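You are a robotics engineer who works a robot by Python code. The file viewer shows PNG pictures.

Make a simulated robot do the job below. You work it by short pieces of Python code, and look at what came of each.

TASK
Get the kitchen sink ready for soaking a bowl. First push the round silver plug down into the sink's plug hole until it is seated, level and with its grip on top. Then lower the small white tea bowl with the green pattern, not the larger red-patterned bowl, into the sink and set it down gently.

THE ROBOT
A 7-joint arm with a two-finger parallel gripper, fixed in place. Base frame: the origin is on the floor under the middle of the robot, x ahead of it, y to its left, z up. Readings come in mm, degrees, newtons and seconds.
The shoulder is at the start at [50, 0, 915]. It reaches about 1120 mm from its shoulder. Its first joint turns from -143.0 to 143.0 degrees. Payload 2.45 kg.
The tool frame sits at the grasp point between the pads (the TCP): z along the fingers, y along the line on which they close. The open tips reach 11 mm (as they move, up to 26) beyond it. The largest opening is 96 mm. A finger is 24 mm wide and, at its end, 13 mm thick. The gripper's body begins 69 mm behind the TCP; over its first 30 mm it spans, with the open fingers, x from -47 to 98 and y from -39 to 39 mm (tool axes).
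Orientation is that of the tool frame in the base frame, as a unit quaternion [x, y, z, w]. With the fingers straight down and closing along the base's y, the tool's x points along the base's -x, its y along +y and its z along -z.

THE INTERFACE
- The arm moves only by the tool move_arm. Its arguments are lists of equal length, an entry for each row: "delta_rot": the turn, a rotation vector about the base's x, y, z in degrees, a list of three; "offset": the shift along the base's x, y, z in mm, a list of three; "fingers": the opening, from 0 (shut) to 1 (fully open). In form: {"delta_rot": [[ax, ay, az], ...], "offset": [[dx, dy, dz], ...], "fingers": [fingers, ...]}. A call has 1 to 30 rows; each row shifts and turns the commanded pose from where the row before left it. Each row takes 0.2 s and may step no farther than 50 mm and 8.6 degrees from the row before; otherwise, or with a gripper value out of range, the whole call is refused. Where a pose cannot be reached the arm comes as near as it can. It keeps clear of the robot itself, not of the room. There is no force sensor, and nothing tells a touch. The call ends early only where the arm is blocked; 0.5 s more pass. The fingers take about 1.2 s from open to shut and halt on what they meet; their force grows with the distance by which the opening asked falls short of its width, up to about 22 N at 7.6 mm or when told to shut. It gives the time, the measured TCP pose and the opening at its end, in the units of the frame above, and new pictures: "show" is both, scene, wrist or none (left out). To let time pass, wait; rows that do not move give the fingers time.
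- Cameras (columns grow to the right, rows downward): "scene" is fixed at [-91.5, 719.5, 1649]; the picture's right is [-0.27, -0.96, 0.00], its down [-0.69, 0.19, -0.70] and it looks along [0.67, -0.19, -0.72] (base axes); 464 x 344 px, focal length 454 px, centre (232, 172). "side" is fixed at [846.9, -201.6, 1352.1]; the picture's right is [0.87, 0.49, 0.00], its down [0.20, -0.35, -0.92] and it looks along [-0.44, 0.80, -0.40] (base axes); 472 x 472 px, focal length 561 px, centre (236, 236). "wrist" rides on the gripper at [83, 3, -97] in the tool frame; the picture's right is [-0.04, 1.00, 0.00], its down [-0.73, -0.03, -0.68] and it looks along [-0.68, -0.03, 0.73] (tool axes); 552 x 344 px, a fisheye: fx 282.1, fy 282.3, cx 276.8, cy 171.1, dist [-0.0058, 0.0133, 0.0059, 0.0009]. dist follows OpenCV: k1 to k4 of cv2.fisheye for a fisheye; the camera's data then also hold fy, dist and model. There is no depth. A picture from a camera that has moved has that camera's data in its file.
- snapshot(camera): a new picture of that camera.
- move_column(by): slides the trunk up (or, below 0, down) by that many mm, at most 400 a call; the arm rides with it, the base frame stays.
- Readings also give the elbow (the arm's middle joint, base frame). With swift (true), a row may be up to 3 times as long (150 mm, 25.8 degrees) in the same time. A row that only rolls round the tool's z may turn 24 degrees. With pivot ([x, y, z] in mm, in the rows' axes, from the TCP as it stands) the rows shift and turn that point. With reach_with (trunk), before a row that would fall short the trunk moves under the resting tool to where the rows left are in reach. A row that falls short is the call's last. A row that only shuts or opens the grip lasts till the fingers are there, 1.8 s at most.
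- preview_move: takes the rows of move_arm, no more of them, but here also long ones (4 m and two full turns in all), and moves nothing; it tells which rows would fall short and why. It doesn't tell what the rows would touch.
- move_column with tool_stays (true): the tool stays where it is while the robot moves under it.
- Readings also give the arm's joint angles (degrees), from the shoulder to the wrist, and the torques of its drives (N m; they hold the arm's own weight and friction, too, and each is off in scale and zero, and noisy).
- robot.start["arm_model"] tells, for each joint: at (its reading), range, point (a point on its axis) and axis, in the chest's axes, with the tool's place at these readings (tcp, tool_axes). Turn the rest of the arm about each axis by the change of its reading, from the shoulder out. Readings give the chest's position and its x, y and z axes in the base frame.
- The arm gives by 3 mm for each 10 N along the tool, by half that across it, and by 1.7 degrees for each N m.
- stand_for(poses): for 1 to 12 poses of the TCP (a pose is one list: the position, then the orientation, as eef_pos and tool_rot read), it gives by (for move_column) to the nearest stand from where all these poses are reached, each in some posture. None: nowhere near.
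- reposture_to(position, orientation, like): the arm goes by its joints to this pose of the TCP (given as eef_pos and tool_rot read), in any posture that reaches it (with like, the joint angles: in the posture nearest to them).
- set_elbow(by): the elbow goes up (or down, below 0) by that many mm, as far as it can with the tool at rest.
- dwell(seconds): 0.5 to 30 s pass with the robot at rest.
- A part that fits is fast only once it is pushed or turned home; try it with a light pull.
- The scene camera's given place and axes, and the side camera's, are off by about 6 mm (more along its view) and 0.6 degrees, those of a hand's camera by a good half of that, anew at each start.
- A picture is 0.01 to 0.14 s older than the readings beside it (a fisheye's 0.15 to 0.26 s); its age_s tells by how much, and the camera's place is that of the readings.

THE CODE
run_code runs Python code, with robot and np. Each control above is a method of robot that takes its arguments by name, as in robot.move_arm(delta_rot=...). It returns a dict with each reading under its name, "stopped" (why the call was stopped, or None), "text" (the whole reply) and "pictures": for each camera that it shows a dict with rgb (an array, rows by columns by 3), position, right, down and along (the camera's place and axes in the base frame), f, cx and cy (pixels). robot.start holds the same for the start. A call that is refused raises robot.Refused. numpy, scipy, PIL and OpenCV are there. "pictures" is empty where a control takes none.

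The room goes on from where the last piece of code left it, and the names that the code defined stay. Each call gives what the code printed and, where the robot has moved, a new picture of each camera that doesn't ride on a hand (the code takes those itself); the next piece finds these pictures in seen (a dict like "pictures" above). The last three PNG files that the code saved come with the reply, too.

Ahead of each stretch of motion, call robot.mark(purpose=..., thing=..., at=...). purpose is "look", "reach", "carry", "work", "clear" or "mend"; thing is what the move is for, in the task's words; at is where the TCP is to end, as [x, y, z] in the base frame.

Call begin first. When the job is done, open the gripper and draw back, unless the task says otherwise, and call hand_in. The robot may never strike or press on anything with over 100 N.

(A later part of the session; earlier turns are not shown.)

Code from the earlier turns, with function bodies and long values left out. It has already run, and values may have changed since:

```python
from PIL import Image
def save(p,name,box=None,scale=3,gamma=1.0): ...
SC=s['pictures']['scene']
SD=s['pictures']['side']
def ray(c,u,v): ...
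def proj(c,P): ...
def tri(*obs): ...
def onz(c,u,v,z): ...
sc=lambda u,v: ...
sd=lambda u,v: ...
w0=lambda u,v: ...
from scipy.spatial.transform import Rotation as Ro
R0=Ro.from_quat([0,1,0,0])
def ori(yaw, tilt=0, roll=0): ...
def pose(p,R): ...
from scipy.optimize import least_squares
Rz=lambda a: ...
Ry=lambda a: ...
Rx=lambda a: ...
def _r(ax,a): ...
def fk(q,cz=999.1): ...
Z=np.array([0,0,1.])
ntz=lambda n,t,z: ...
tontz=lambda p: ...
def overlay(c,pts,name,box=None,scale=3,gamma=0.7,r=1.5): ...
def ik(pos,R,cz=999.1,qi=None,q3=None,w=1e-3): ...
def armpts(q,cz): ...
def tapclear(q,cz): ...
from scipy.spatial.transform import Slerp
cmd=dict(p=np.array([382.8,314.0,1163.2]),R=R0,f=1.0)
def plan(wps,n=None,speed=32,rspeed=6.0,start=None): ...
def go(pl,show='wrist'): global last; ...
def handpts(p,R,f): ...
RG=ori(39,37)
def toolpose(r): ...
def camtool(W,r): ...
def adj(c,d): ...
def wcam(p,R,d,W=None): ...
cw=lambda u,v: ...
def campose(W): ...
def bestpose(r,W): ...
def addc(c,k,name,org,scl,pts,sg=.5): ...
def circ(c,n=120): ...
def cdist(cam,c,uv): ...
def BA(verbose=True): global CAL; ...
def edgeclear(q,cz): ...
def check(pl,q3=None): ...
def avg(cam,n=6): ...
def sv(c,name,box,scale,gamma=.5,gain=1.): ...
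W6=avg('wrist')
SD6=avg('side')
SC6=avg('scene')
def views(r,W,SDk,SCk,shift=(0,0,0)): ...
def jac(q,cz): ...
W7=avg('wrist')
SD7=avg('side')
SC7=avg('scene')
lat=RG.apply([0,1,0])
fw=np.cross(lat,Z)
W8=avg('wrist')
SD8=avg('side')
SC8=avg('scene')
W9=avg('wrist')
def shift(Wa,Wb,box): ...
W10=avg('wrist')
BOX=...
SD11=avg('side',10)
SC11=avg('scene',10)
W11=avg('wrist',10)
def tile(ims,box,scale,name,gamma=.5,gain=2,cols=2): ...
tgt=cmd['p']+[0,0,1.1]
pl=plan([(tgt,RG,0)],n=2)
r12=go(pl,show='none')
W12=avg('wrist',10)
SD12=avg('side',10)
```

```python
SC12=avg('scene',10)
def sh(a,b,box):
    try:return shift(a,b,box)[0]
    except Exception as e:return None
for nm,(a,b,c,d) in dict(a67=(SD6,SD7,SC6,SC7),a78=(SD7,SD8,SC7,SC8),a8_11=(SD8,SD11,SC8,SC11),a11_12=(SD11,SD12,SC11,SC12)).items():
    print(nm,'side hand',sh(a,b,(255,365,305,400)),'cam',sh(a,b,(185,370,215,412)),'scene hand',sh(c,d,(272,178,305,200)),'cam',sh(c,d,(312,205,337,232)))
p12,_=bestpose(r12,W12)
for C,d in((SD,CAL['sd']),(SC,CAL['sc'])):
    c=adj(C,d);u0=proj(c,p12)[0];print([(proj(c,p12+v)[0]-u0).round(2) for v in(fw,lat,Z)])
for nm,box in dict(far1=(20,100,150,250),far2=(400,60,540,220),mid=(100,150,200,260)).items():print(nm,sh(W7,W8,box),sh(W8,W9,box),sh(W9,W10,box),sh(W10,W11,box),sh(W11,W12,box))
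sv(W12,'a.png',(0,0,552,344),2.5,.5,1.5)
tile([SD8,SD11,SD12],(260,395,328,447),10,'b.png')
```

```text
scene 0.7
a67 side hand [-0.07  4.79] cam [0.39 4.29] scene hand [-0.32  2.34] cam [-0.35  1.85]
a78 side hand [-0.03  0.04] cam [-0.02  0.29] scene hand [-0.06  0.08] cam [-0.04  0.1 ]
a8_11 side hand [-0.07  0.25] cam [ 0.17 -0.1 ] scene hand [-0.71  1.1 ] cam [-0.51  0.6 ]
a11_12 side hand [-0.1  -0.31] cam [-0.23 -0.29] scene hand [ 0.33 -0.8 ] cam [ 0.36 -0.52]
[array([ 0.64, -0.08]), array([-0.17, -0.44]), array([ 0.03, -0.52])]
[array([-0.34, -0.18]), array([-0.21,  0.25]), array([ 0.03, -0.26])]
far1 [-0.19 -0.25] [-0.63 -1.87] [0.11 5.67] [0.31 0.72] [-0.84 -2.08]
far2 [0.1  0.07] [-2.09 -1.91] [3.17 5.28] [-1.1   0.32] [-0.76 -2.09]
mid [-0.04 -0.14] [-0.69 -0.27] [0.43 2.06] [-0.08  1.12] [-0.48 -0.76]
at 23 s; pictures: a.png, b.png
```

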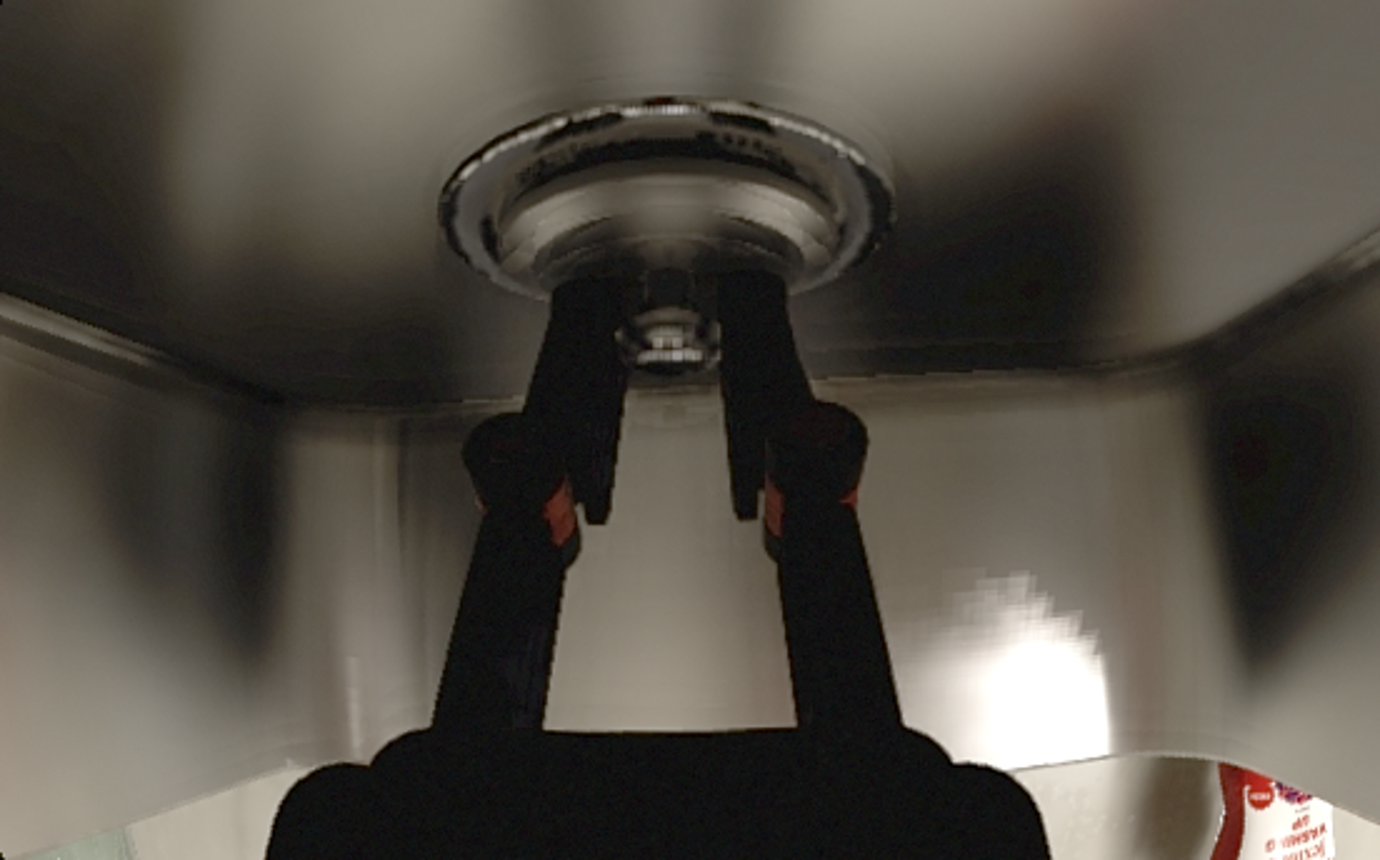

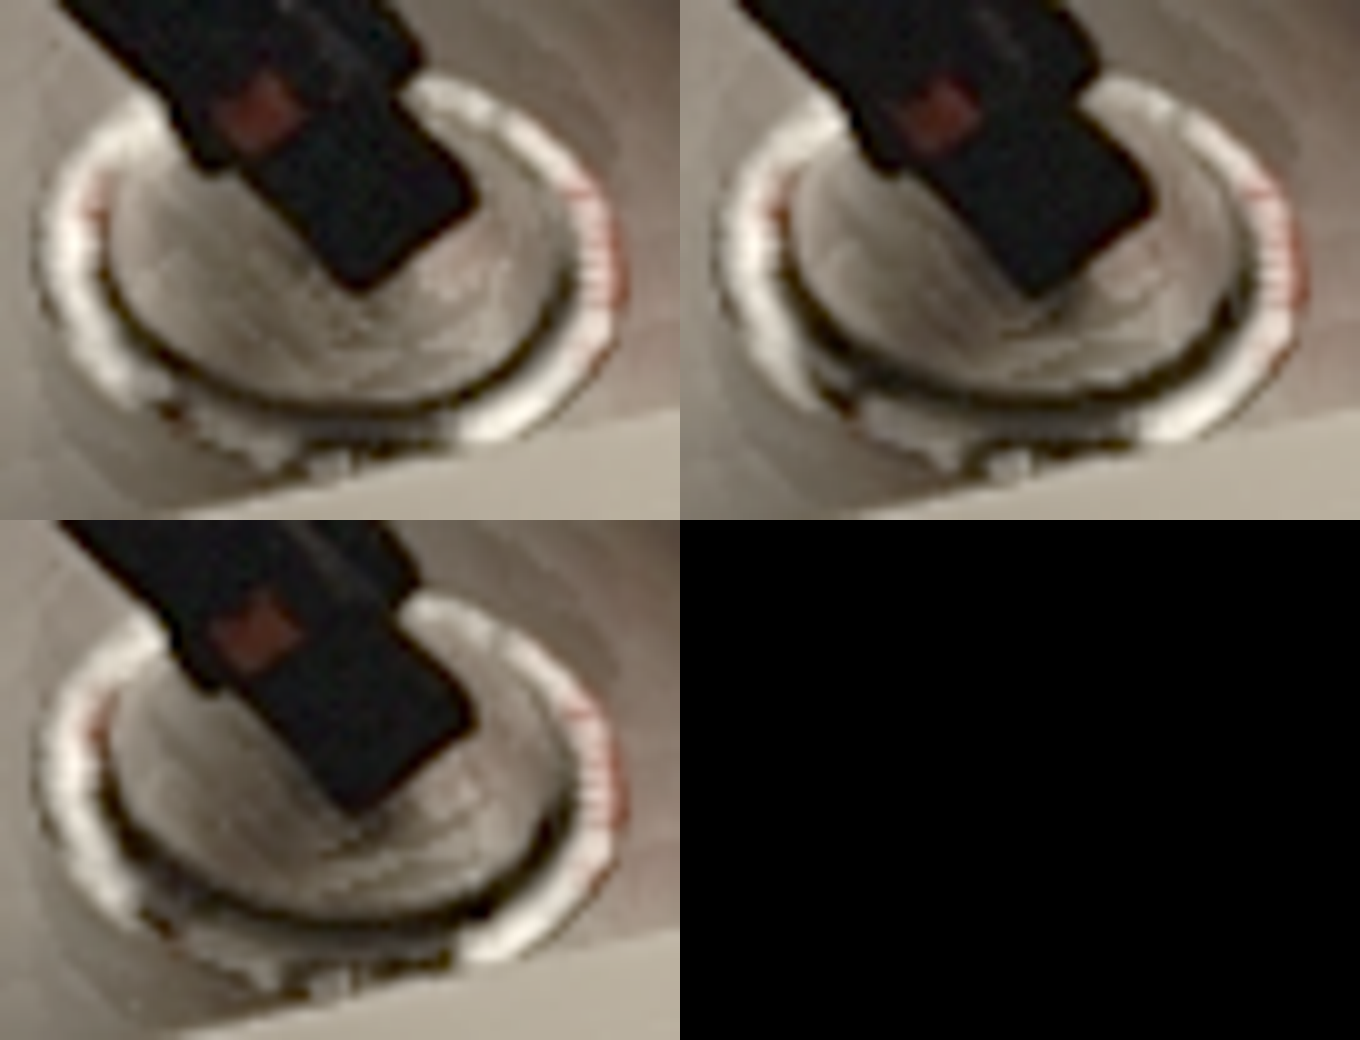

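```python
c0=cmd['p'].copy()
b=np.array([588.7,426.8,775.]);deep=b+1.0*fw+[0,0,-5.8];rest=b+0.2*fw+[0,0,-0.8]
robot.mark(purpose='work',thing='round silver plug',at=rest.round(1).tolist())
pts=np.array([c0,b,b+(deep-b)*.35,b+(deep-b)*.7,deep,deep,deep,deep+(rest-deep)*.5,rest])
pl=dict(rows=dict(offset=np.diff(pts,axis=0).round(3).tolist(),delta_rot=[[0,0,0]]*8,fingers=[0]*8),pp=pts,rr=[RG]*9,ff=[0]*9)
r13=go(pl,show='none');W13=avg('wrist',10);SD13=avg('side',10)
for nm,box in BOX.items():print(nm,sh(W10,W13,box))
tile([W10,W13],(165,10,365,160),3.6,'c.png',gamma=.45)
tile([SD8,SD13],(260,395,328,447),10,'b.png')
```

```text
time: 24.6
eef_pos: [589.5, 425.9, 775.0]
tool_rot: [-0.317, 0.894, 0.105, 0.299]
finger_gap: 20.4
joint angles: [-22.3, 19.6, -18.6, 23.0, -23.5, -4.3, 46.6]
joint torques: [0.32, -16.42, 3.68, -2.21, 0.29, 0.03, -0.02]
elbow: [363.9, 284.7, 1174.9]
joints allow a turn about the tool's z of: [280.0, -280.0]
trunk travel left (down, up): [-597.0, 43.0]
chest position: [1.3, -0.5, 1021.7]
chest axes: [[1.0, 0.0, 0.0001], [0.0, 1.0, -0.0002], [-0.0001, 0.0002, 1.0]]
cmd [588.9 426.9 774.2] err [ 0.6 -1.   0.8] rot err [-0.11 -0.03  0.01]
wrist 1.8
side 0.7
ringfront [-1.41  0.42]
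left [-2.18  0.2 ]
right [-1.47  0.55]
knob [-0.02  0.14]
plug [0.12 0.09]
at 25 s; pictures: scene, side, c.png, b.png
```

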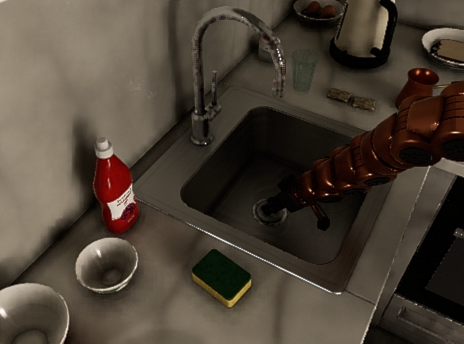

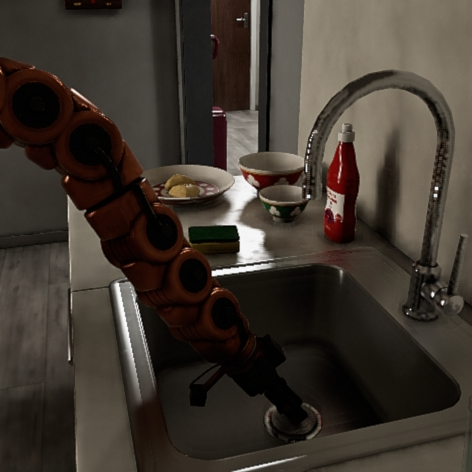

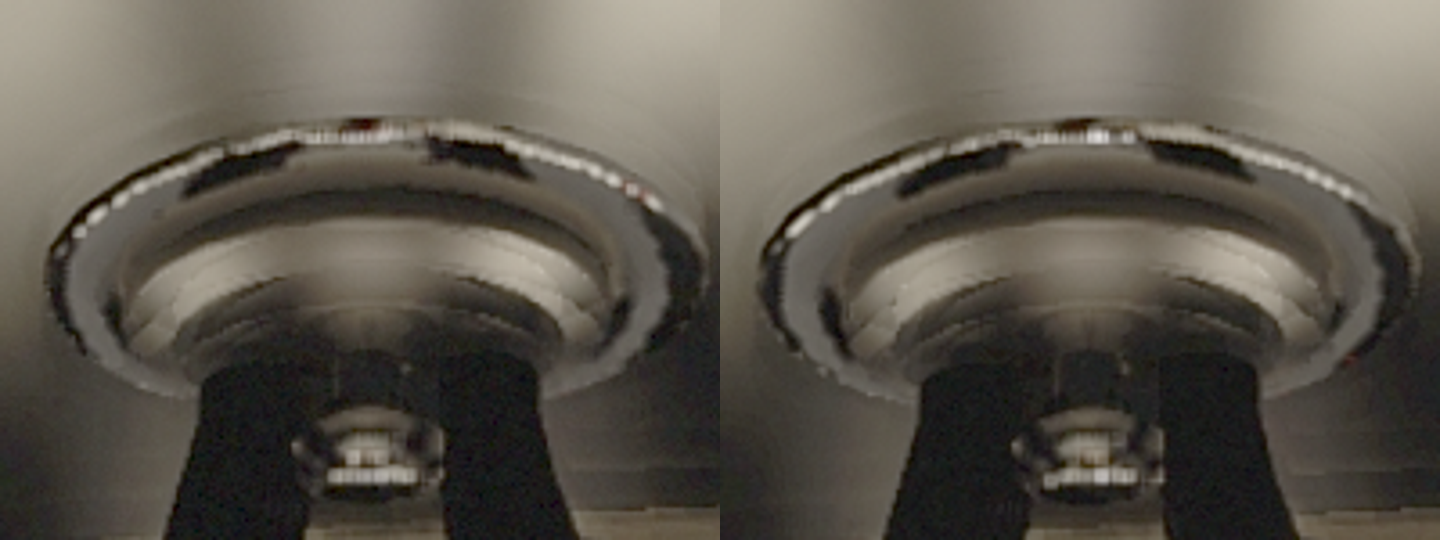

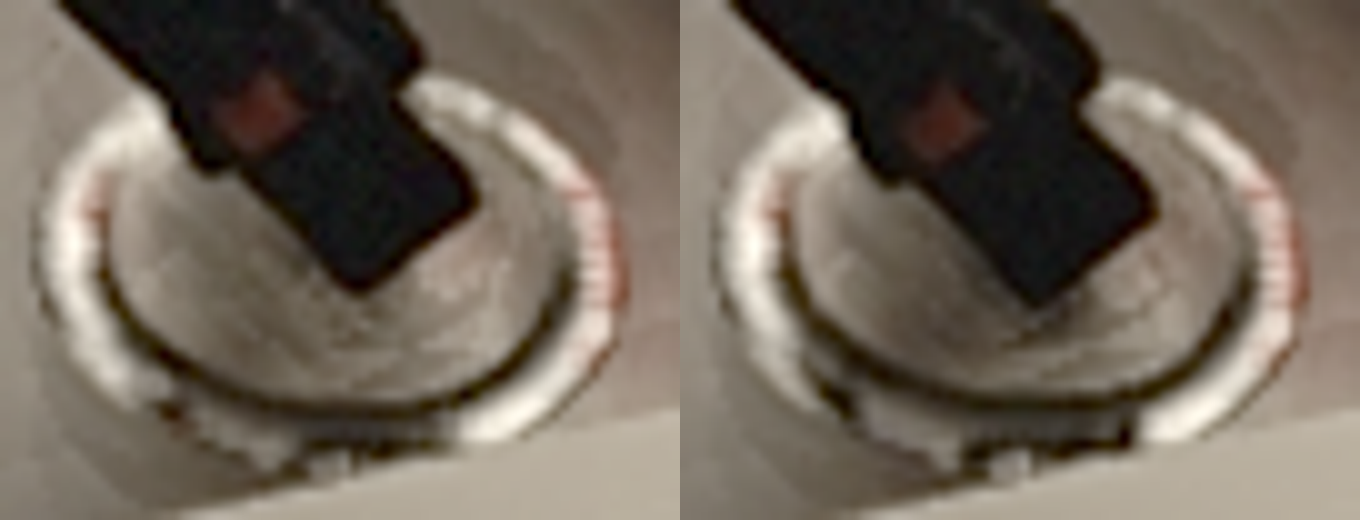

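```python
SC13=avg('scene',10)
sv(SC13,'a.png',(65,228,150,303),13,.7,1.)
sv(SD13,'b.png',(250,175,320,232),17,.7,1.1)
```

```text
scene 0.7
at 25 s; pictures: a.png, b.png
```

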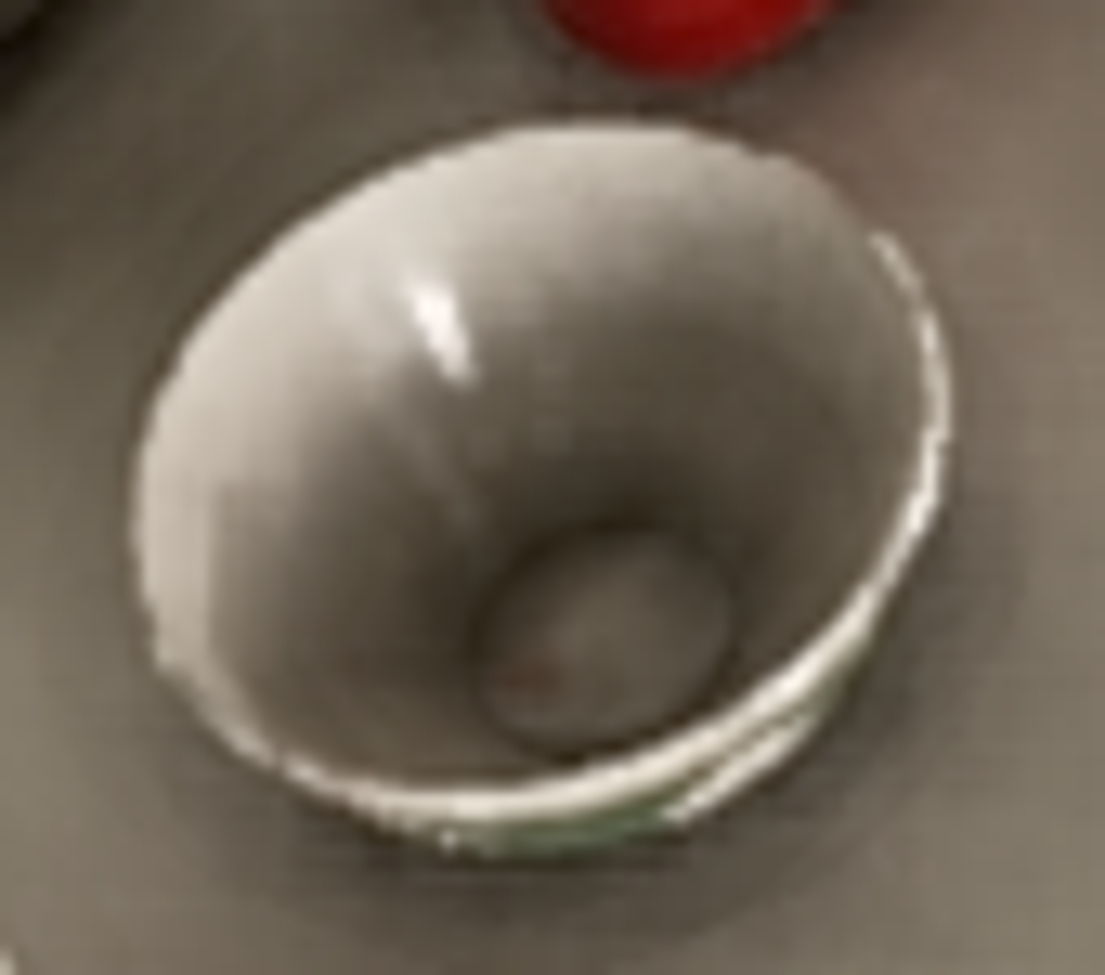

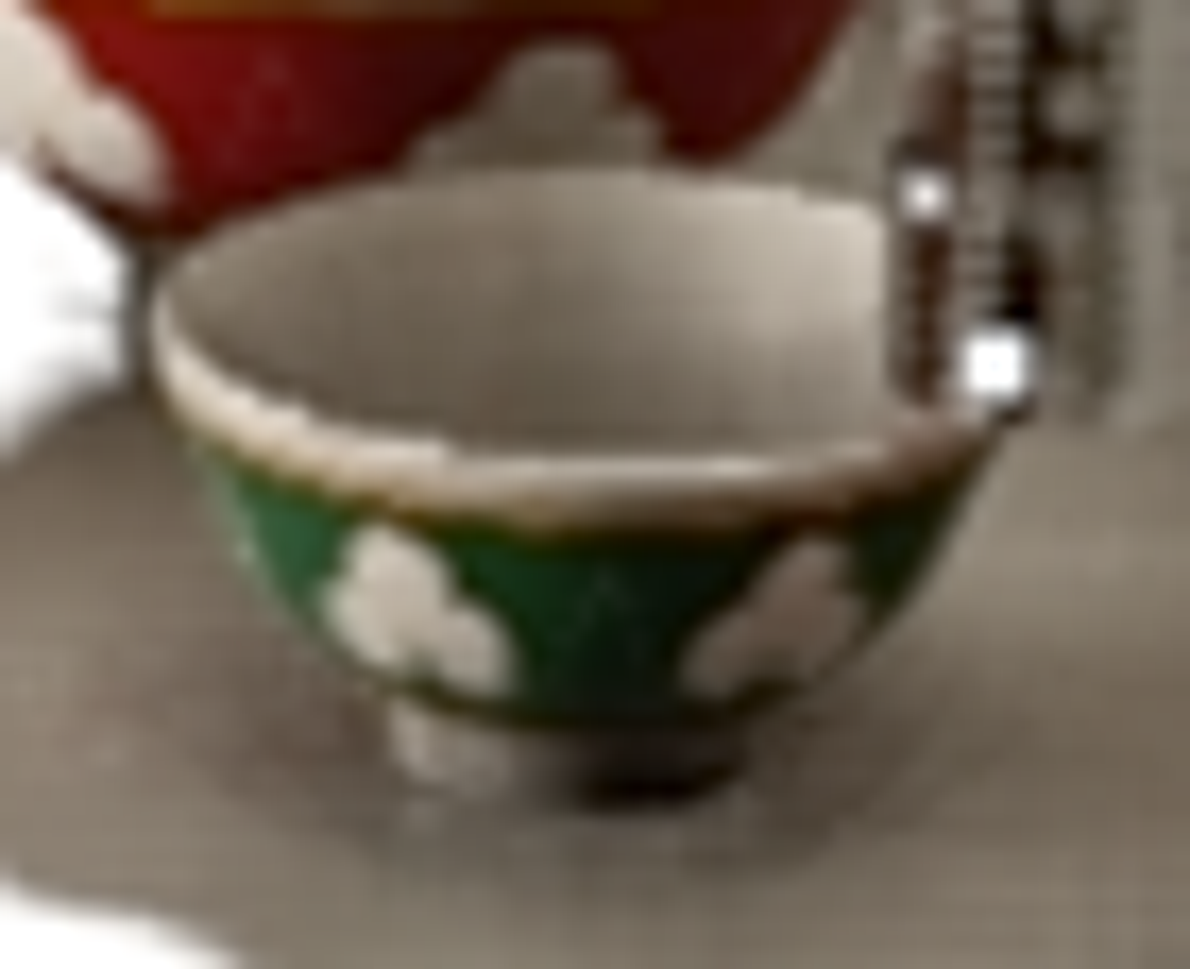

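```python
csc=adj(SC,CAL['sc']);csd=adj(SD,CAL['sd'])
a=np.array([(130,520),(160,390),(250,268),(400,168),(590,118),(780,155),(900,250),(950,400),(925,535),(850,650),(700,755),(500,815),(330,800),(200,715)])/13+[65,228]
b=np.array([(152,310),(200,243),(330,193),(560,166),(780,185),(880,210),(175,385),(300,445),(480,478),(700,482),(900,458)])/17+[250,175]
f=least_squares(lambda x:np.r_[cdist(csc,x,a),cdist(csd,x,b)],[397,819,956,55]);rim=f.x;print('rim',rim.round(1),f.fun.round(1))
sil=np.array([(165,390),(195,455),(225,530),(265,595),(320,655),(385,700),(995,440),(960,515),(915,590),(860,650),(800,695)])/17+[250,175]
# each silhouette ray bounds the radius at every height
zs=np.arange(955,905,-4.)
env=np.array([[np.linalg.norm(onz(csd,u,v,z)[:2]-rim[:2]) for z in zs] for u,v in sil])
prof=(env[:6].min(0)+env[6:].min(0))/2
for z,r_,l,rr in zip(zs,prof,env[:6].min(0),env[6:].min(0)):print(z,round(r_,1),round(l,1),round(rr,1))
ft=np.array([(395,760),(450,795),(560,812),(660,808),(745,775)])/17+[250,175]
f=least_squares(lambda x:cdist(csd,np.r_[rim[:2],x],ft),[899,23]);print('foot',f.x.round(1),f.fun.round(1))
big=np.array([(0,870),(80,850),(160,875),(205,950),(195,1025)])/3;bb=np.array([(88,228),(200,148),(420,118),(650,148),(740,175),(200,295),(450,330),(680,300)])/10+[230,140]
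f=least_squares(lambda x:np.r_[cdist(csc,x,big),cdist(csd,x,bb)],[309,942,985,85]);bigrim=f.x;print('big',f.x.round(1),f.fun.round(1))
def oriB(az,tilt):
    # fingers lean toward az; closing line in that vertical plane; camera on the right-hand side
    return Ro.from_euler('z',az,degrees=True)*Ro.from_euler('y',-tilt,degrees=True)*Ro.from_euler('z',90,degrees=True)*R0
print(oriB(67,25).as_matrix().round(2))
for tilt in(18,22,25,28):
    R=oriB(67,tilt);h=np.array([np.cos(np.radians(67)),np.sin(np.radians(67)),0]);p=rim[:3]-h*53
    q,e=ik(p,R,1021.7,qi=np.array([-65,20,0,10,0,15,-90.]),q3=0);print(tilt,q.round(1),round(e,1),robot.stand_for(poses=[pose(p,R)])['text'])
```

```text
rim [395.3 819.8 955.   55.4] [ 0.5  0.2  0.2  0.2 -0.1  0.2  0.2  0.1 -0.3 -0.4  0.1 -0.1 -0.3  0.1
  1.1  0.1 -0.4 -0.8 -0.9 -0.9 -0.1 -0.3 -0.2 -0.2 -0.7]
955.0 59.8 57.5 62.0
951.0 55.1 53.5 56.7
947.0 52.3 51.4 53.2
943.0 50.9 50.2 51.7
939.0 49.4 47.7 51.1
935.0 48.0 47.7 48.4
931.0 46.4 44.8 48.0
927.0 44.1 43.5 44.8
923.0 41.5 40.1 42.9
919.0 38.6 38.2 39.0
915.0 34.5 33.5 35.5
911.0 29.6 28.4 30.9
907.0 26.5 23.8 29.2
foot [899.3  23.7] [ 0.3 -0.   0.  -0.1 -0.3]
big [293.3 968.5 972.9  84.8] [ 0.4 -0.   1.  -0.3 -1.6  2.5  0.9 -0.4 -0.3 -1.1  0.5 -0.6 -0.6]
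[[ 0.92 -0.35  0.17]
 [-0.39 -0.83  0.39]
 [-0.   -0.42 -0.91]]
18 [-67.2  29.8  -0.   -5.3  -0.1  30.6 -89.8] 14.7 by: None
22 [-67.2  29.9  -0.   -5.2  -0.1  29.6 -89.8] 1.4 by: None
25 [-67.2  26.1  -0.    1.4  -0.1  23.6 -89.8] 0.0 by: 0.0
28 [-67.2  24.5  -0.    4.5  -0.1  20.1 -89.7] 0.0 by: 0.0
at 25 s; pictures: scene, side
```

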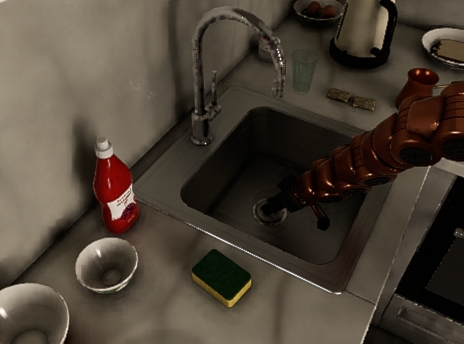

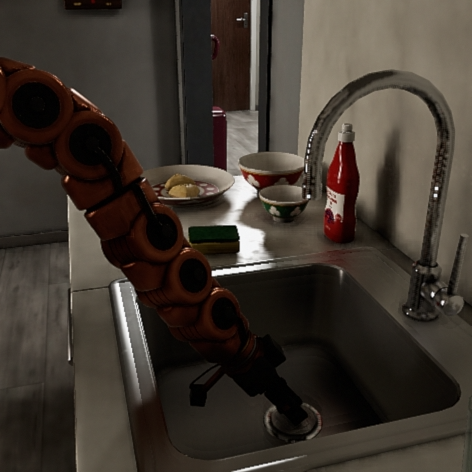

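```python
AZ=67.;RB=oriB(AZ,25);hB=np.array([np.cos(np.radians(AZ)),np.sin(np.radians(AZ)),0]);zB=RB.as_matrix()[:,2]
gB=np.r_[rim[:2],950.7]-hB*52.5;preB=gB-zB*48
print(gB,tontz(gB),tontz(preB))
def mix(Ra,Rb,t):return Slerp([0,1],Ro.concatenate([Ra,Rb]))(t)
st=dict(cmd);st['f']=0.36
p0=cmd['p']
wps=[(p0+[0,0,8]-fw*1,RG,.36),(ntz(702,-100,830),mix(RG,RB,.05),.36),(ntz(690,-50,935),mix(RG,RB,.35),.36),(ntz(705,90,1015),mix(RG,RB,.7),.36),(preB-zB*22+ntz(-8,-22,0),mix(RG,RB,.98),.36),(preB,RB,.36)]
pl=plan(wps,start=st,speed=32,rspeed=7)
check(pl,q3=-5)
```

```text
[374.75583943 771.4478713  950.7       ] [808.  287.6 950.7] [789.3 279.8 994.2]
[ 719.2 -108.2  774.2] [-34.  20.  -5.  24.  -8.  -4.  13.] err 0.0 arm-tap 150 hand-tap 200 edge 41 low 745
[ 719.  -108.2  776.9] [-34.  20.  -5.  24.  -8.  -4.  14.] err 0.0 arm-tap 149 hand-tap 199 edge 42 low 748
[ 717.8 -108.   784.7] [-34.  19.  -5.  24.  -9.  -4.  15.] err 0.0 arm-tap 146 hand-tap 193 edge 45 low 755
[ 714.1 -106.8  797.7] [-34.  19.  -5.  25. -12.  -4.  16.] err 0.0 arm-tap 142 hand-tap 181 edge 50 low 768
[ 707.2 -103.6  815.5] [-34.  18.  -5.  25. -16.  -4.  18.] err 0.0 arm-tap 139 hand-tap 165 edge 55 low 785
[700.5 -98.4 835.6] [-35.  17.  -5.  26. -22.  -4.  21.] err 0.0 arm-tap 133 hand-tap 147 edge 61 low 805
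[696.  -91.4 857.9] [-35.  16.  -5.  26. -33.  -4.  26.] err 0.0 arm-tap 124 hand-tap 126 edge 71 low 826
[693.5 -83.  879.5] [-35.  15.  -5.  26. -48.  -3.  35.] err 0.0 arm-tap 114 hand-tap 106 edge 82 low 846
[692.2 -73.4 899.5] [-36.  14.  -5.  26. -66.  -3.  47.] err 0.0 arm-tap 103 hand-tap 90 edge 94 low 865
[691.4 -62.5 917.9] [-36.  13.  -5.  26. -85.  -3.  59.] err 0.0 arm-tap 95 hand-tap 79 edge 105 low 882
[690.  -50.2 934.8] [ -37.   12.   -5.   26. -101.   -4.   69.] err 0.0 arm-tap 89 hand-tap 77 edge 116 low 898
[688.9 -34.4 951.7] [ -38.   12.   -5.   26. -115.   -4.   78.] err 0.0 arm-tap 86 hand-tap 84 edge 129 low 914
[689.3 -13.9 969.5] [ -40.   11.   -5.   25. -128.   -5.   86.] err 0.0 arm-tap 87 hand-tap 93 edge 144 low 931
[691.1   9.9 986.3] [ -42.   11.   -5.   24. -138.   -6.   92.] err 0.0 arm-tap 94 hand-tap 98 edge 160 low 947
[ 694.2   35.7 1000.7] [ -44.   11.   -5.   23. -146.   -7.   95.] err 0.0 arm-tap 107 hand-tap 97 edge 175 low 961
[ 698.7   62.1 1010.8] [ -46.   11.   -5.   22. -152.   -9.   97.] err 0.0 arm-tap 124 hand-tap 106 edge 188 low 971
[ 704.4   87.8 1015. ] [ -48.   12.   -5.   21. -157.  -10.   97.] err 0.0 arm-tap 143 hand-tap 103 edge 196 low 976
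[ 711.9  113.9 1015. ] [ -50.   13.   -5.   20. -161.  -11.   97.] err 0.0 arm-tap 164 hand-tap 111 edge 202 low 976
[ 721.7  142.7 1014.9] [ -52.   14.   -5.   18. -164.  -12.   97.] err 0.4 arm-tap 184 hand-tap 128 edge 209 low 976
[ 733.3  172.7 1014.8] [ -52.   15.   -6.   17. -164.  -14.   95.] err 5.5 arm-tap 204 hand-tap 153 edge 217 low 976
[ 746.2  202.5 1014.7] [ -52.   16.   -7.   14. -164.  -15.   92.] err 11.9 arm-tap 222 hand-tap 182 edge 226 low 977
[ 759.2  229.5 1014.5] [ -52.   18.   -8.   12. -164.  -17.   89.] err 19.5 arm-tap 238 hand-tap 205 edge 234 low 977
[ 770.   249.6 1014.2] [ -52.   19.   -8.   10. -164.  -18.   87.] err 27.0 arm-tap 246 hand-tap 225 edge 240 low 977
[ 778.3  263.5 1010.4] [ -52.   20.   -8.    9. -164.  -18.   86.] err 33.1 arm-tap 251 hand-tap 240 edge 242 low 974
[ 784.4  272.7 1001.7] [ -52.   20.   -8.    9. -164.  -18.   85.] err 37.5 arm-tap 252 hand-tap 251 edge 239 low 965
[788. 278. 996.] [ -52.   21.   -8.    9. -164.  -18.   85.] err 40.2 arm-tap 253 hand-tap 257 edge 237 low 960
[789.3 279.8 994.2] [ -52.   21.   -8.    9. -164.  -18.   85.] err 41.1 arm-tap 253 hand-tap 259 edge 237 low 958
max step 32.4 6.6 26
every row is in reach
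at 25 s; pictures: scene, side
```

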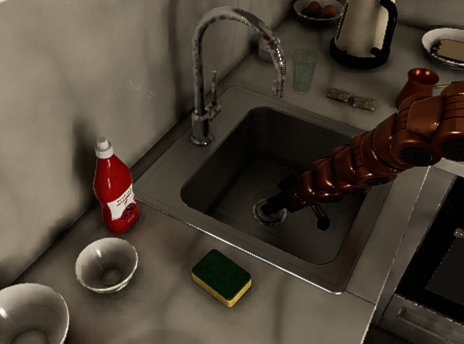

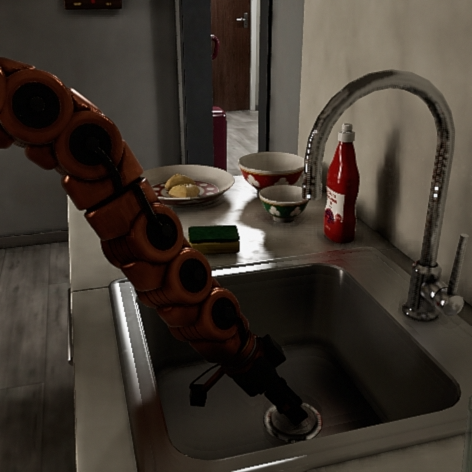

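```python
check(pl)
AZ2=50.;RP=oriB(AZ2,25);hP=np.array([np.cos(np.radians(AZ2)),np.sin(np.radians(AZ2)),0])
spot=ntz(715,-5,0);gP=spot-hP*52.5+[0,0,950.7-899.3+738.5];print(tontz(gP))
def rowsof(seq,st=cmd):
    off=[];rot=[];fi=[];p=st['p'];R=st['R']
    for P_,R_,f_ in seq:
        off.append((P_-p).tolist());rot.append(np.degrees((R_*R.inv()).as_rotvec()).tolist());fi.append(f_);p=P_;R=R_
    return dict(offset=off,delta_rot=rot,fingers=fi)
carry=[(gB+[0,0,25]-hB*4,RB,0),(ntz(760,215,1005),mix(RB,RP,.25),0),(ntz(690,60,1005),mix(RB,RP,.8),0),(gP+[0,0,150],RP,0),(gP,RP,0)]
print(robot.preview_move(**rowsof(wps+[(gB,RB,.36)]+carry))['text'])
```

```text
[ 719.2 -108.2  774.2] [-22.  20. -19.  23. -24.  -4.  47.] err 0.0 arm-tap 152 hand-tap 200 edge 40 low 745
[ 719.  -108.2  776.9] [-23.  19. -18.  23. -24.  -4.  47.] err 0.0 arm-tap 151 hand-tap 199 edge 42 low 748
[ 717.8 -108.   784.7] [-24.  19. -17.  23. -26.  -4.  48.] err 0.0 arm-tap 147 hand-tap 193 edge 45 low 755
[ 714.1 -106.8  797.7] [-25.  18. -16.  24. -29.  -5.  48.] err 0.0 arm-tap 143 hand-tap 181 edge 50 low 768
[ 707.2 -103.6  815.5] [-27.  17. -15.  25. -33.  -5.  49.] err 0.0 arm-tap 139 hand-tap 165 edge 55 low 785
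[700.5 -98.4 835.6] [-28.  16. -14.  26. -38.  -5.  49.] err 0.0 arm-tap 133 hand-tap 147 edge 61 low 805
[696.  -91.4 857.9] [-30.  15. -12.  26. -46.  -5.  48.] err 0.0 arm-tap 124 hand-tap 126 edge 71 low 826
[693.5 -83.  879.5] [-32.  14. -10.  26. -55.  -4.  48.] err 0.0 arm-tap 114 hand-tap 106 edge 82 low 846
[692.2 -73.4 899.5] [-34.  14.  -7.  26. -68.  -4.  51.] err 0.0 arm-tap 103 hand-tap 90 edge 94 low 865
[691.4 -62.5 917.9] [-34.  13.  -7.  26. -83.  -4.  61.] err 0.0 arm-tap 95 hand-tap 79 edge 105 low 882
[690.  -50.2 934.8] [-34.  12. -10.  26. -94.  -5.  68.] err 0.0 arm-tap 89 hand-tap 77 edge 116 low 898
[688.9 -34.4 951.7] [ -33.   12.  -12.   25. -101.   -6.   73.] err 0.0 arm-tap 86 hand-tap 84 edge 129 low 914
[689.3 -13.9 969.5] [ -33.   11.  -14.   25. -107.   -8.   77.] err 0.0 arm-tap 87 hand-tap 93 edge 144 low 931
[691.1   9.9 986.3] [ -33.   11.  -15.   24. -112.   -9.   80.] err 0.0 arm-tap 94 hand-tap 98 edge 160 low 947
[ 694.2   35.7 1000.7] [ -33.   10.  -17.   23. -117.  -10.   83.] err 0.0 arm-tap 107 hand-tap 97 edge 175 low 961
[ 698.7   62.1 1010.8] [ -33.   11.  -18.   21. -122.  -11.   85.] err 0.0 arm-tap 124 hand-tap 106 edge 188 low 971
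[ 704.4   87.8 1015. ] [ -33.   11.  -19.   20. -127.  -12.   86.] err 0.0 arm-tap 143 hand-tap 103 edge 196 low 976
[ 711.9  113.9 1015. ] [ -33.   12.  -20.   18. -131.  -13.   88.] err 0.0 arm-tap 164 hand-tap 111 edge 202 low 976
[ 721.7  142.7 1014.9] [ -34.   13.  -20.   16. -138.  -14.   91.] err 0.0 arm-tap 185 hand-tap 128 edge 210 low 976
[ 733.3  172.7 1014.8] [ -35.   15.  -20.   14. -146.  -16.   94.] err 0.0 arm-tap 208 hand-tap 153 edge 219 low 976
[ 746.2  202.5 1014.7] [ -37.   17.  -18.   11. -154.  -17.   97.] err 0.0 arm-tap 232 hand-tap 182 edge 229 low 977
[ 759.2  229.5 1014.5] [ -41.   19.  -16.    9. -163.  -19.   98.] err 0.0 arm-tap 253 hand-tap 205 edge 239 low 977
[ 770.   249.6 1014.2] [ -36.   21.  -20.    5. -164.  -22.   98.] err 7.8 arm-tap 262 hand-tap 225 edge 244 low 977
[ 778.3  263.5 1010.4] [ -37.   21.  -19.    5. -164.  -21.   96.] err 18.2 arm-tap 265 hand-tap 240 edge 242 low 974
[ 784.4  272.7 1001.7] [ -38.   21.  -18.    6. -164.  -21.   95.] err 25.0 arm-tap 265 hand-tap 251 edge 237 low 965
[788. 278. 996.] [ -39.   21.  -18.    6. -164.  -20.   94.] err 29.1 arm-tap 265 hand-tap 257 edge 235 low 960
[789.3 279.8 994.2] [ -39.   21.  -18.    6. -164.  -20.   94.] err 30.5 arm-tap 265 hand-tap 259 edge 234 low 958
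max step 32.4 6.6 26
every row is in reach
[662.7 -10.  789.9]
every row is in reach
at 25 s; pictures: scene, side
```

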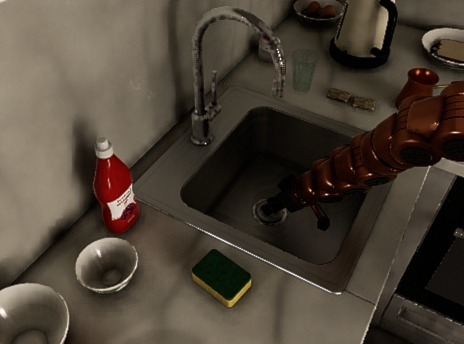

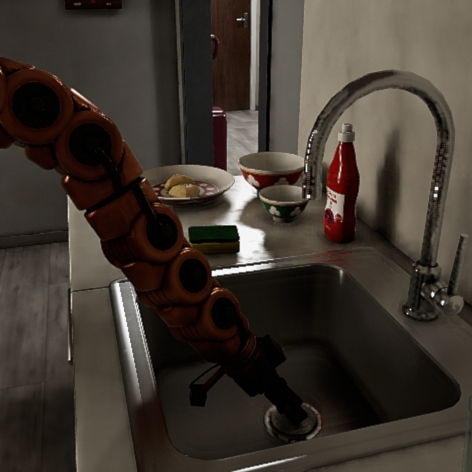

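```python
robot.mark(purpose='clear',thing='round silver plug',at=(p0+[0,0,8]).round(1).tolist())
r=robot.move_arm(offset=[[0,0,0]],delta_rot=[[0,0,0]],fingers=[0.36]);cmd['f']=0.36;last=r
print(r['finger_gap'],r['eef_pos'],r['joint torques'],r['stopped'])
W14=avg('wrist',4)
tile([W13,W14],(165,10,365,160),3.6,'c.png',gamma=.45)
for nm,box in BOX.items():print(nm,sh(W13,W14,box))
if r['finger_gap']>30 and r['stopped'] is None:
    robot.mark(purpose='reach',thing='small white tea bowl with the green pattern',at=gB.round(1).tolist())
    r15=go(pl,show='none');W15=avg('wrist',4)
    sv(W15,'a.png',(0,0,552,344),2.5,.7,1.)
```

```text
34.9 [589.5, 426.0, 774.8] [-0.1, -17.65, 3.42, -2.96, 0.27, -0.72, 0.02] None
wrist 1.71
ringfront [2.47 0.9 ]
left [-1.55  1.35]
right [3.18 2.51]
knob [0.8  0.13]
plug [ 0.1 -0. ]
time: 31.5
eef_pos: [366.6, 752.9, 995.5]
tool_rot: [0.957, -0.194, 0.041, -0.212]
finger_gap: 34.9
joint angles: [-90.4, 26.0, 15.3, -0.8, -2.6, 26.3, -98.2]
joint torques: [0.56, -19.31, -1.06, -9.38, 0.21, -0.36, 0.18]
elbow: [208.2, 454.4, 1215.6]
joints allow a turn about the tool's z of: [270.0, -80.0]
trunk travel left (down, up): [-597.0, 43.0]
chest position: [-0.9, 0.1, 1026.0]
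chest axes: [[1.0, 0.0, 0.0001], [0.0, 1.0, -0.0004], [-0.0001, 0.0004, 1.0]]
cmd [366.8 752.8 994.2] err [-0.2  0.1  1.3] rot err [0.03 0.22 0.13]
wrist 2.05
at 32 s; pictures: scene, side, c.png, a.png
```

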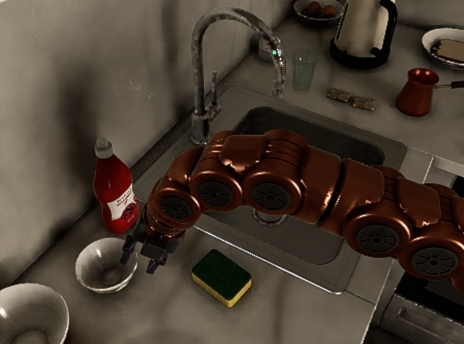

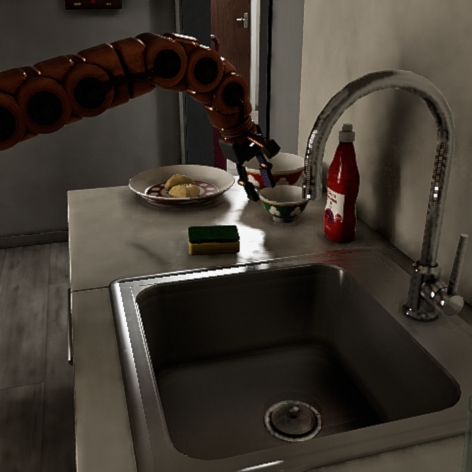

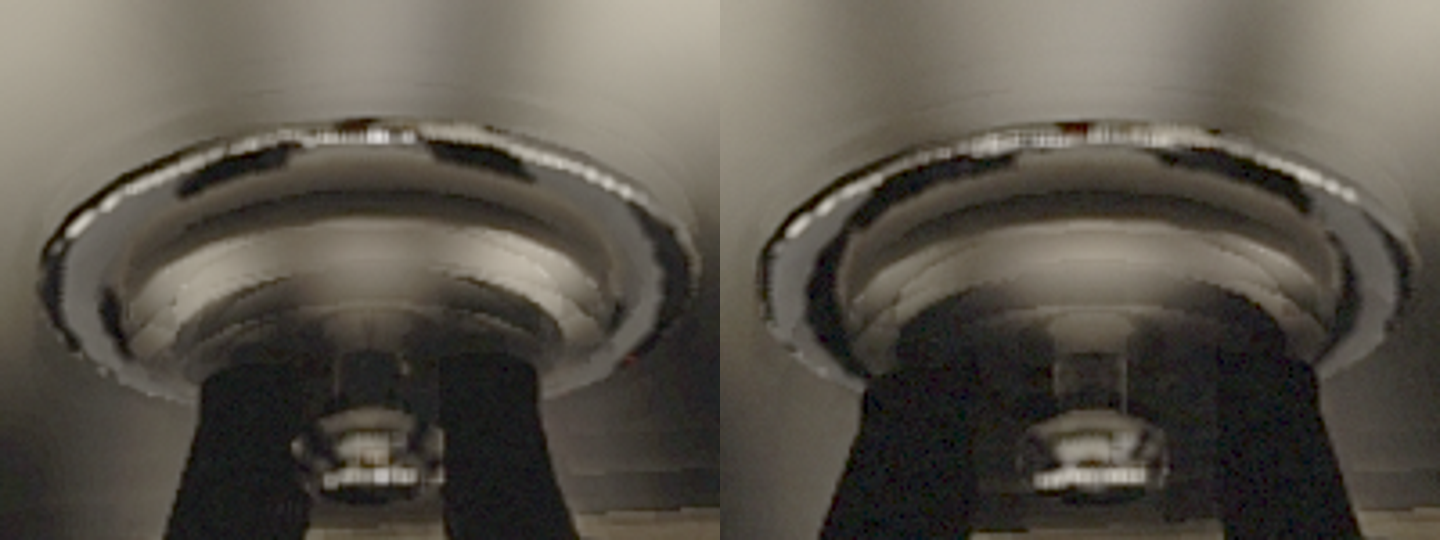

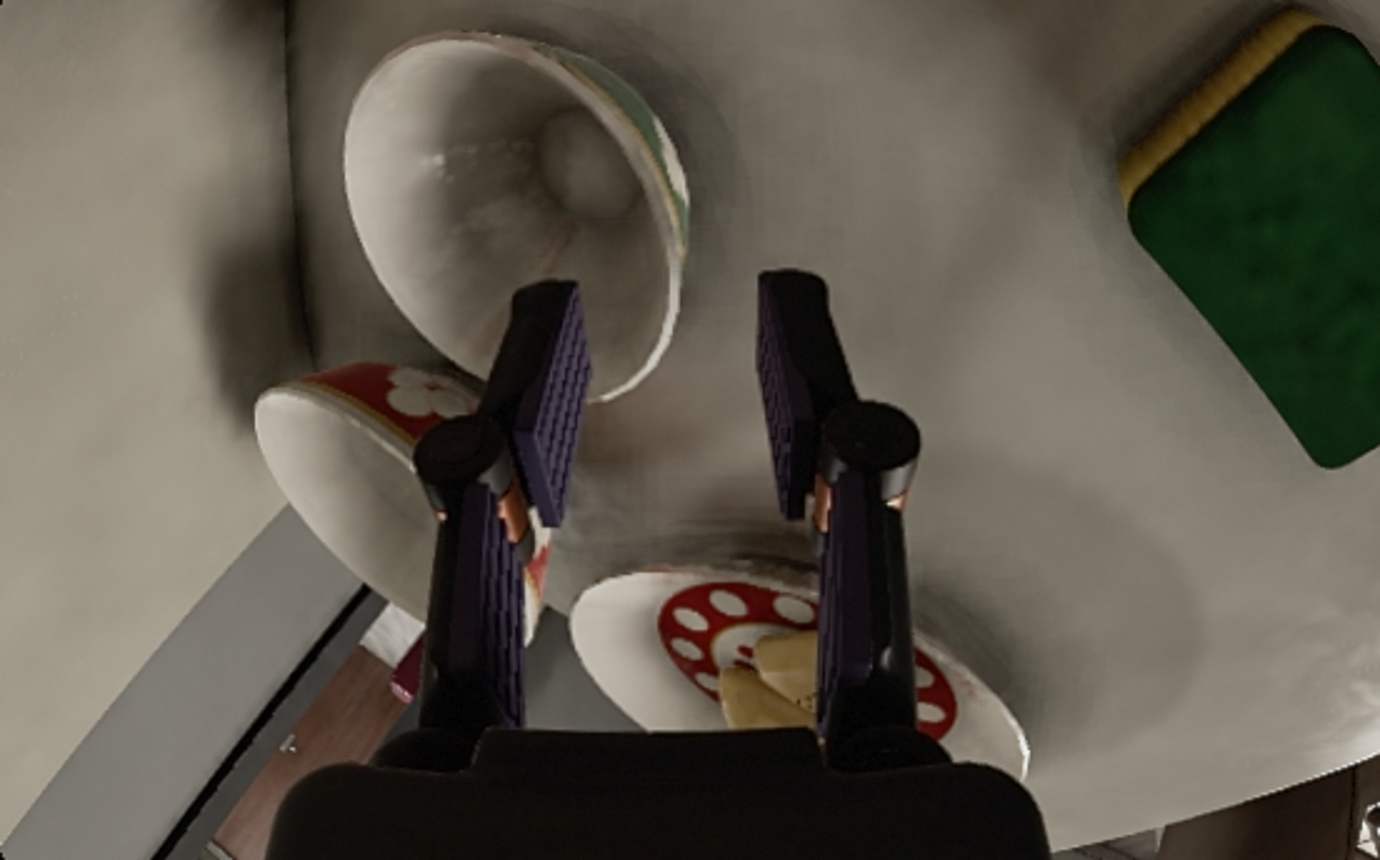

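```python
SD15=avg('side',10)
p15,R15=bestpose(r15,W15);c15=wcam(p15,R15,CAL['w'],W15)
wr=np.array([(343,165),(355,95),(400,48),(465,31),(540,50),(610,100),(660,175),(683,260),(676,330),(645,380),(600,403),(470,372),(410,320),(362,240)])/2.5
f1=least_squares(lambda x:cdist(c15,np.r_[x,55.4],wr),rim[:3]);print('wrist only',f1.x.round(1),f1.fun.round(1))
f=least_squares(lambda x:np.r_[cdist(csc,x,a)*.7,cdist(csd,x,b_)*.7,cdist(c15,x,wr)],rim) if 'b_' in globals() else None
b_=np.array([(152,310),(200,243),(330,193),(560,166),(780,185),(880,210),(175,385),(300,445),(480,478),(700,482),(900,458)])/17+[250,175]
f=least_squares(lambda x:np.r_[cdist(csc,x,a)*.7,cdist(csd,x,b_)*.7,cdist(c15,x,wr)],rim);print('all',f.x.round(1),f.fun.round(1));rim2=f.x
overlay(c15,[(circ(rim2,60),'red'),(circ(rim,60),'yellow')],'a.png',box=(120,0,340,190),scale=5)
c=adj(SD,CAL['sd']);c['rgb']=np.clip(SD15['rgb']*2.2,0,255);dc=CAL['ci']['ro'][:2]
overlay(c,[(circ(np.r_[dc,742.6,34.2],36),'lime'),([np.r_[dc,760.3]],'lime')],'b.png',box=(258,390,330,448),scale=14,gamma=.6)
```

```text
side 0.7
wrist only [396.1 818.4 954.3] [-0.7 -0.8  0.9  0.9  0.2 -1.1 -0.7  0.1  0.5  0.2  0.1  0.  -0.2  0.1]
all [396.  819.  954.   55.6] [ 0.  -0.1 -0.   0.1  0.   0.4  0.5  0.5  0.2  0.   0.2 -0.1 -0.4 -0.2
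  0.6 -0.3 -0.7 -1.  -1.  -1.   0.3  0.3  0.3  0.4  0.  -0.6 -0.7  0.9
  0.8  0.  -1.2 -0.8 -0.1  0.4  0.3  0.2  0.2 -0.1  0.3]
at 32 s; pictures: a.png, b.png
```

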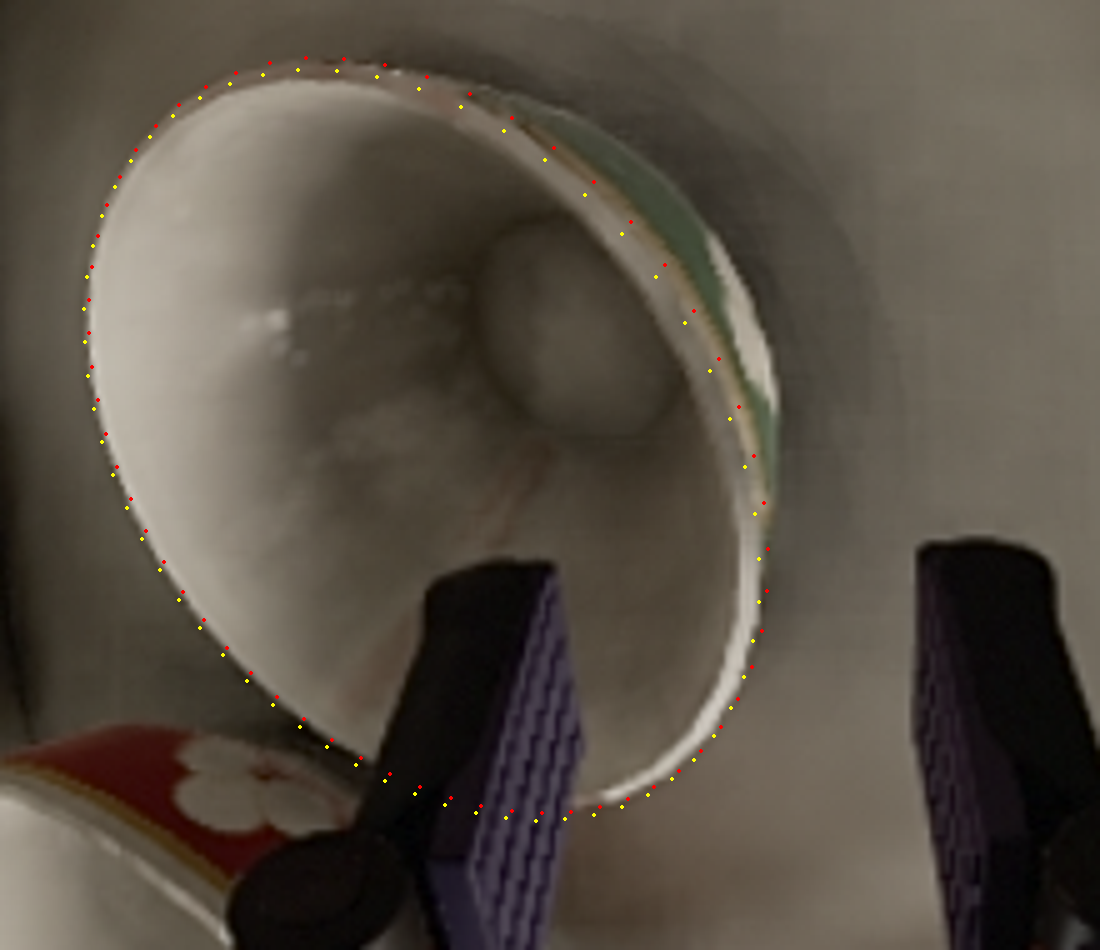

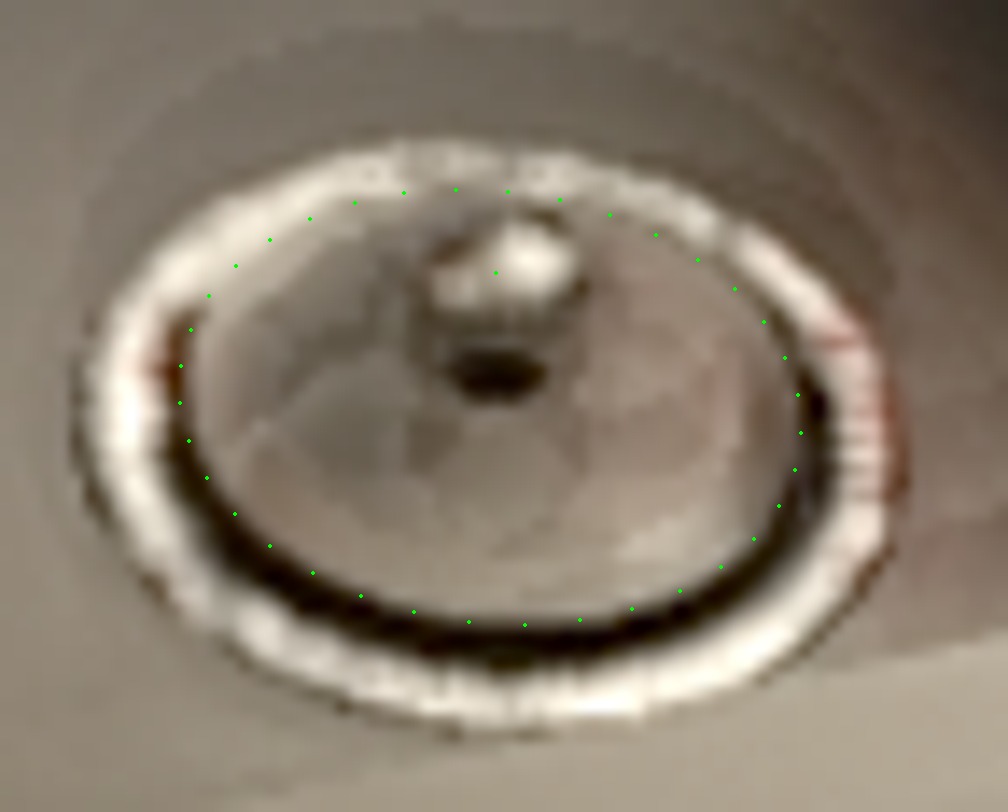

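```python
bc=np.array([396.0,818.7]);gB=np.r_[bc,949.6]-hB*52.5
robot.mark(purpose='reach',thing='small white tea bowl with the green pattern',at=gB.round(1).tolist())
pl=plan([(gB,RB,0.22)],n=6)
print(robot.preview_move(**pl['rows'])['text'])
r16=go(pl,show='none');W16=avg('wrist',4)
sv(W16,'a.png',(60,0,400,260),4,.7,1.)
```

```text
every row is in reach
time: 33.6
eef_pos: [376.3, 770.5, 949.1]
tool_rot: [0.957, -0.194, 0.042, -0.212]
finger_gap: 20.4
joint angles: [-85.9, 29.6, 12.9, -3.6, 2.7, 26.9, -97.0]
joint torques: [0.0, -21.54, 0.49, -5.81, 0.15, -0.67, -0.01]
elbow: [220.7, 471.2, 1164.7]
joints allow a turn about the tool's z of: [260.0, -80.0]
trunk travel left (down, up): [-597.0, 43.0]
chest position: [-1.1, 0.1, 1034.3]
chest axes: [[1.0, 0.0, 0.0001], [0.0, 1.0, -0.0004], [-0.0001, 0.0004, 1.0]]
cmd [375.5 770.4 949.6] err [ 0.8  0.1 -0.5] rot err [0.   0.11 0.1 ]
wrist 2.9
at 34 s; pictures: scene, side, a.png
```

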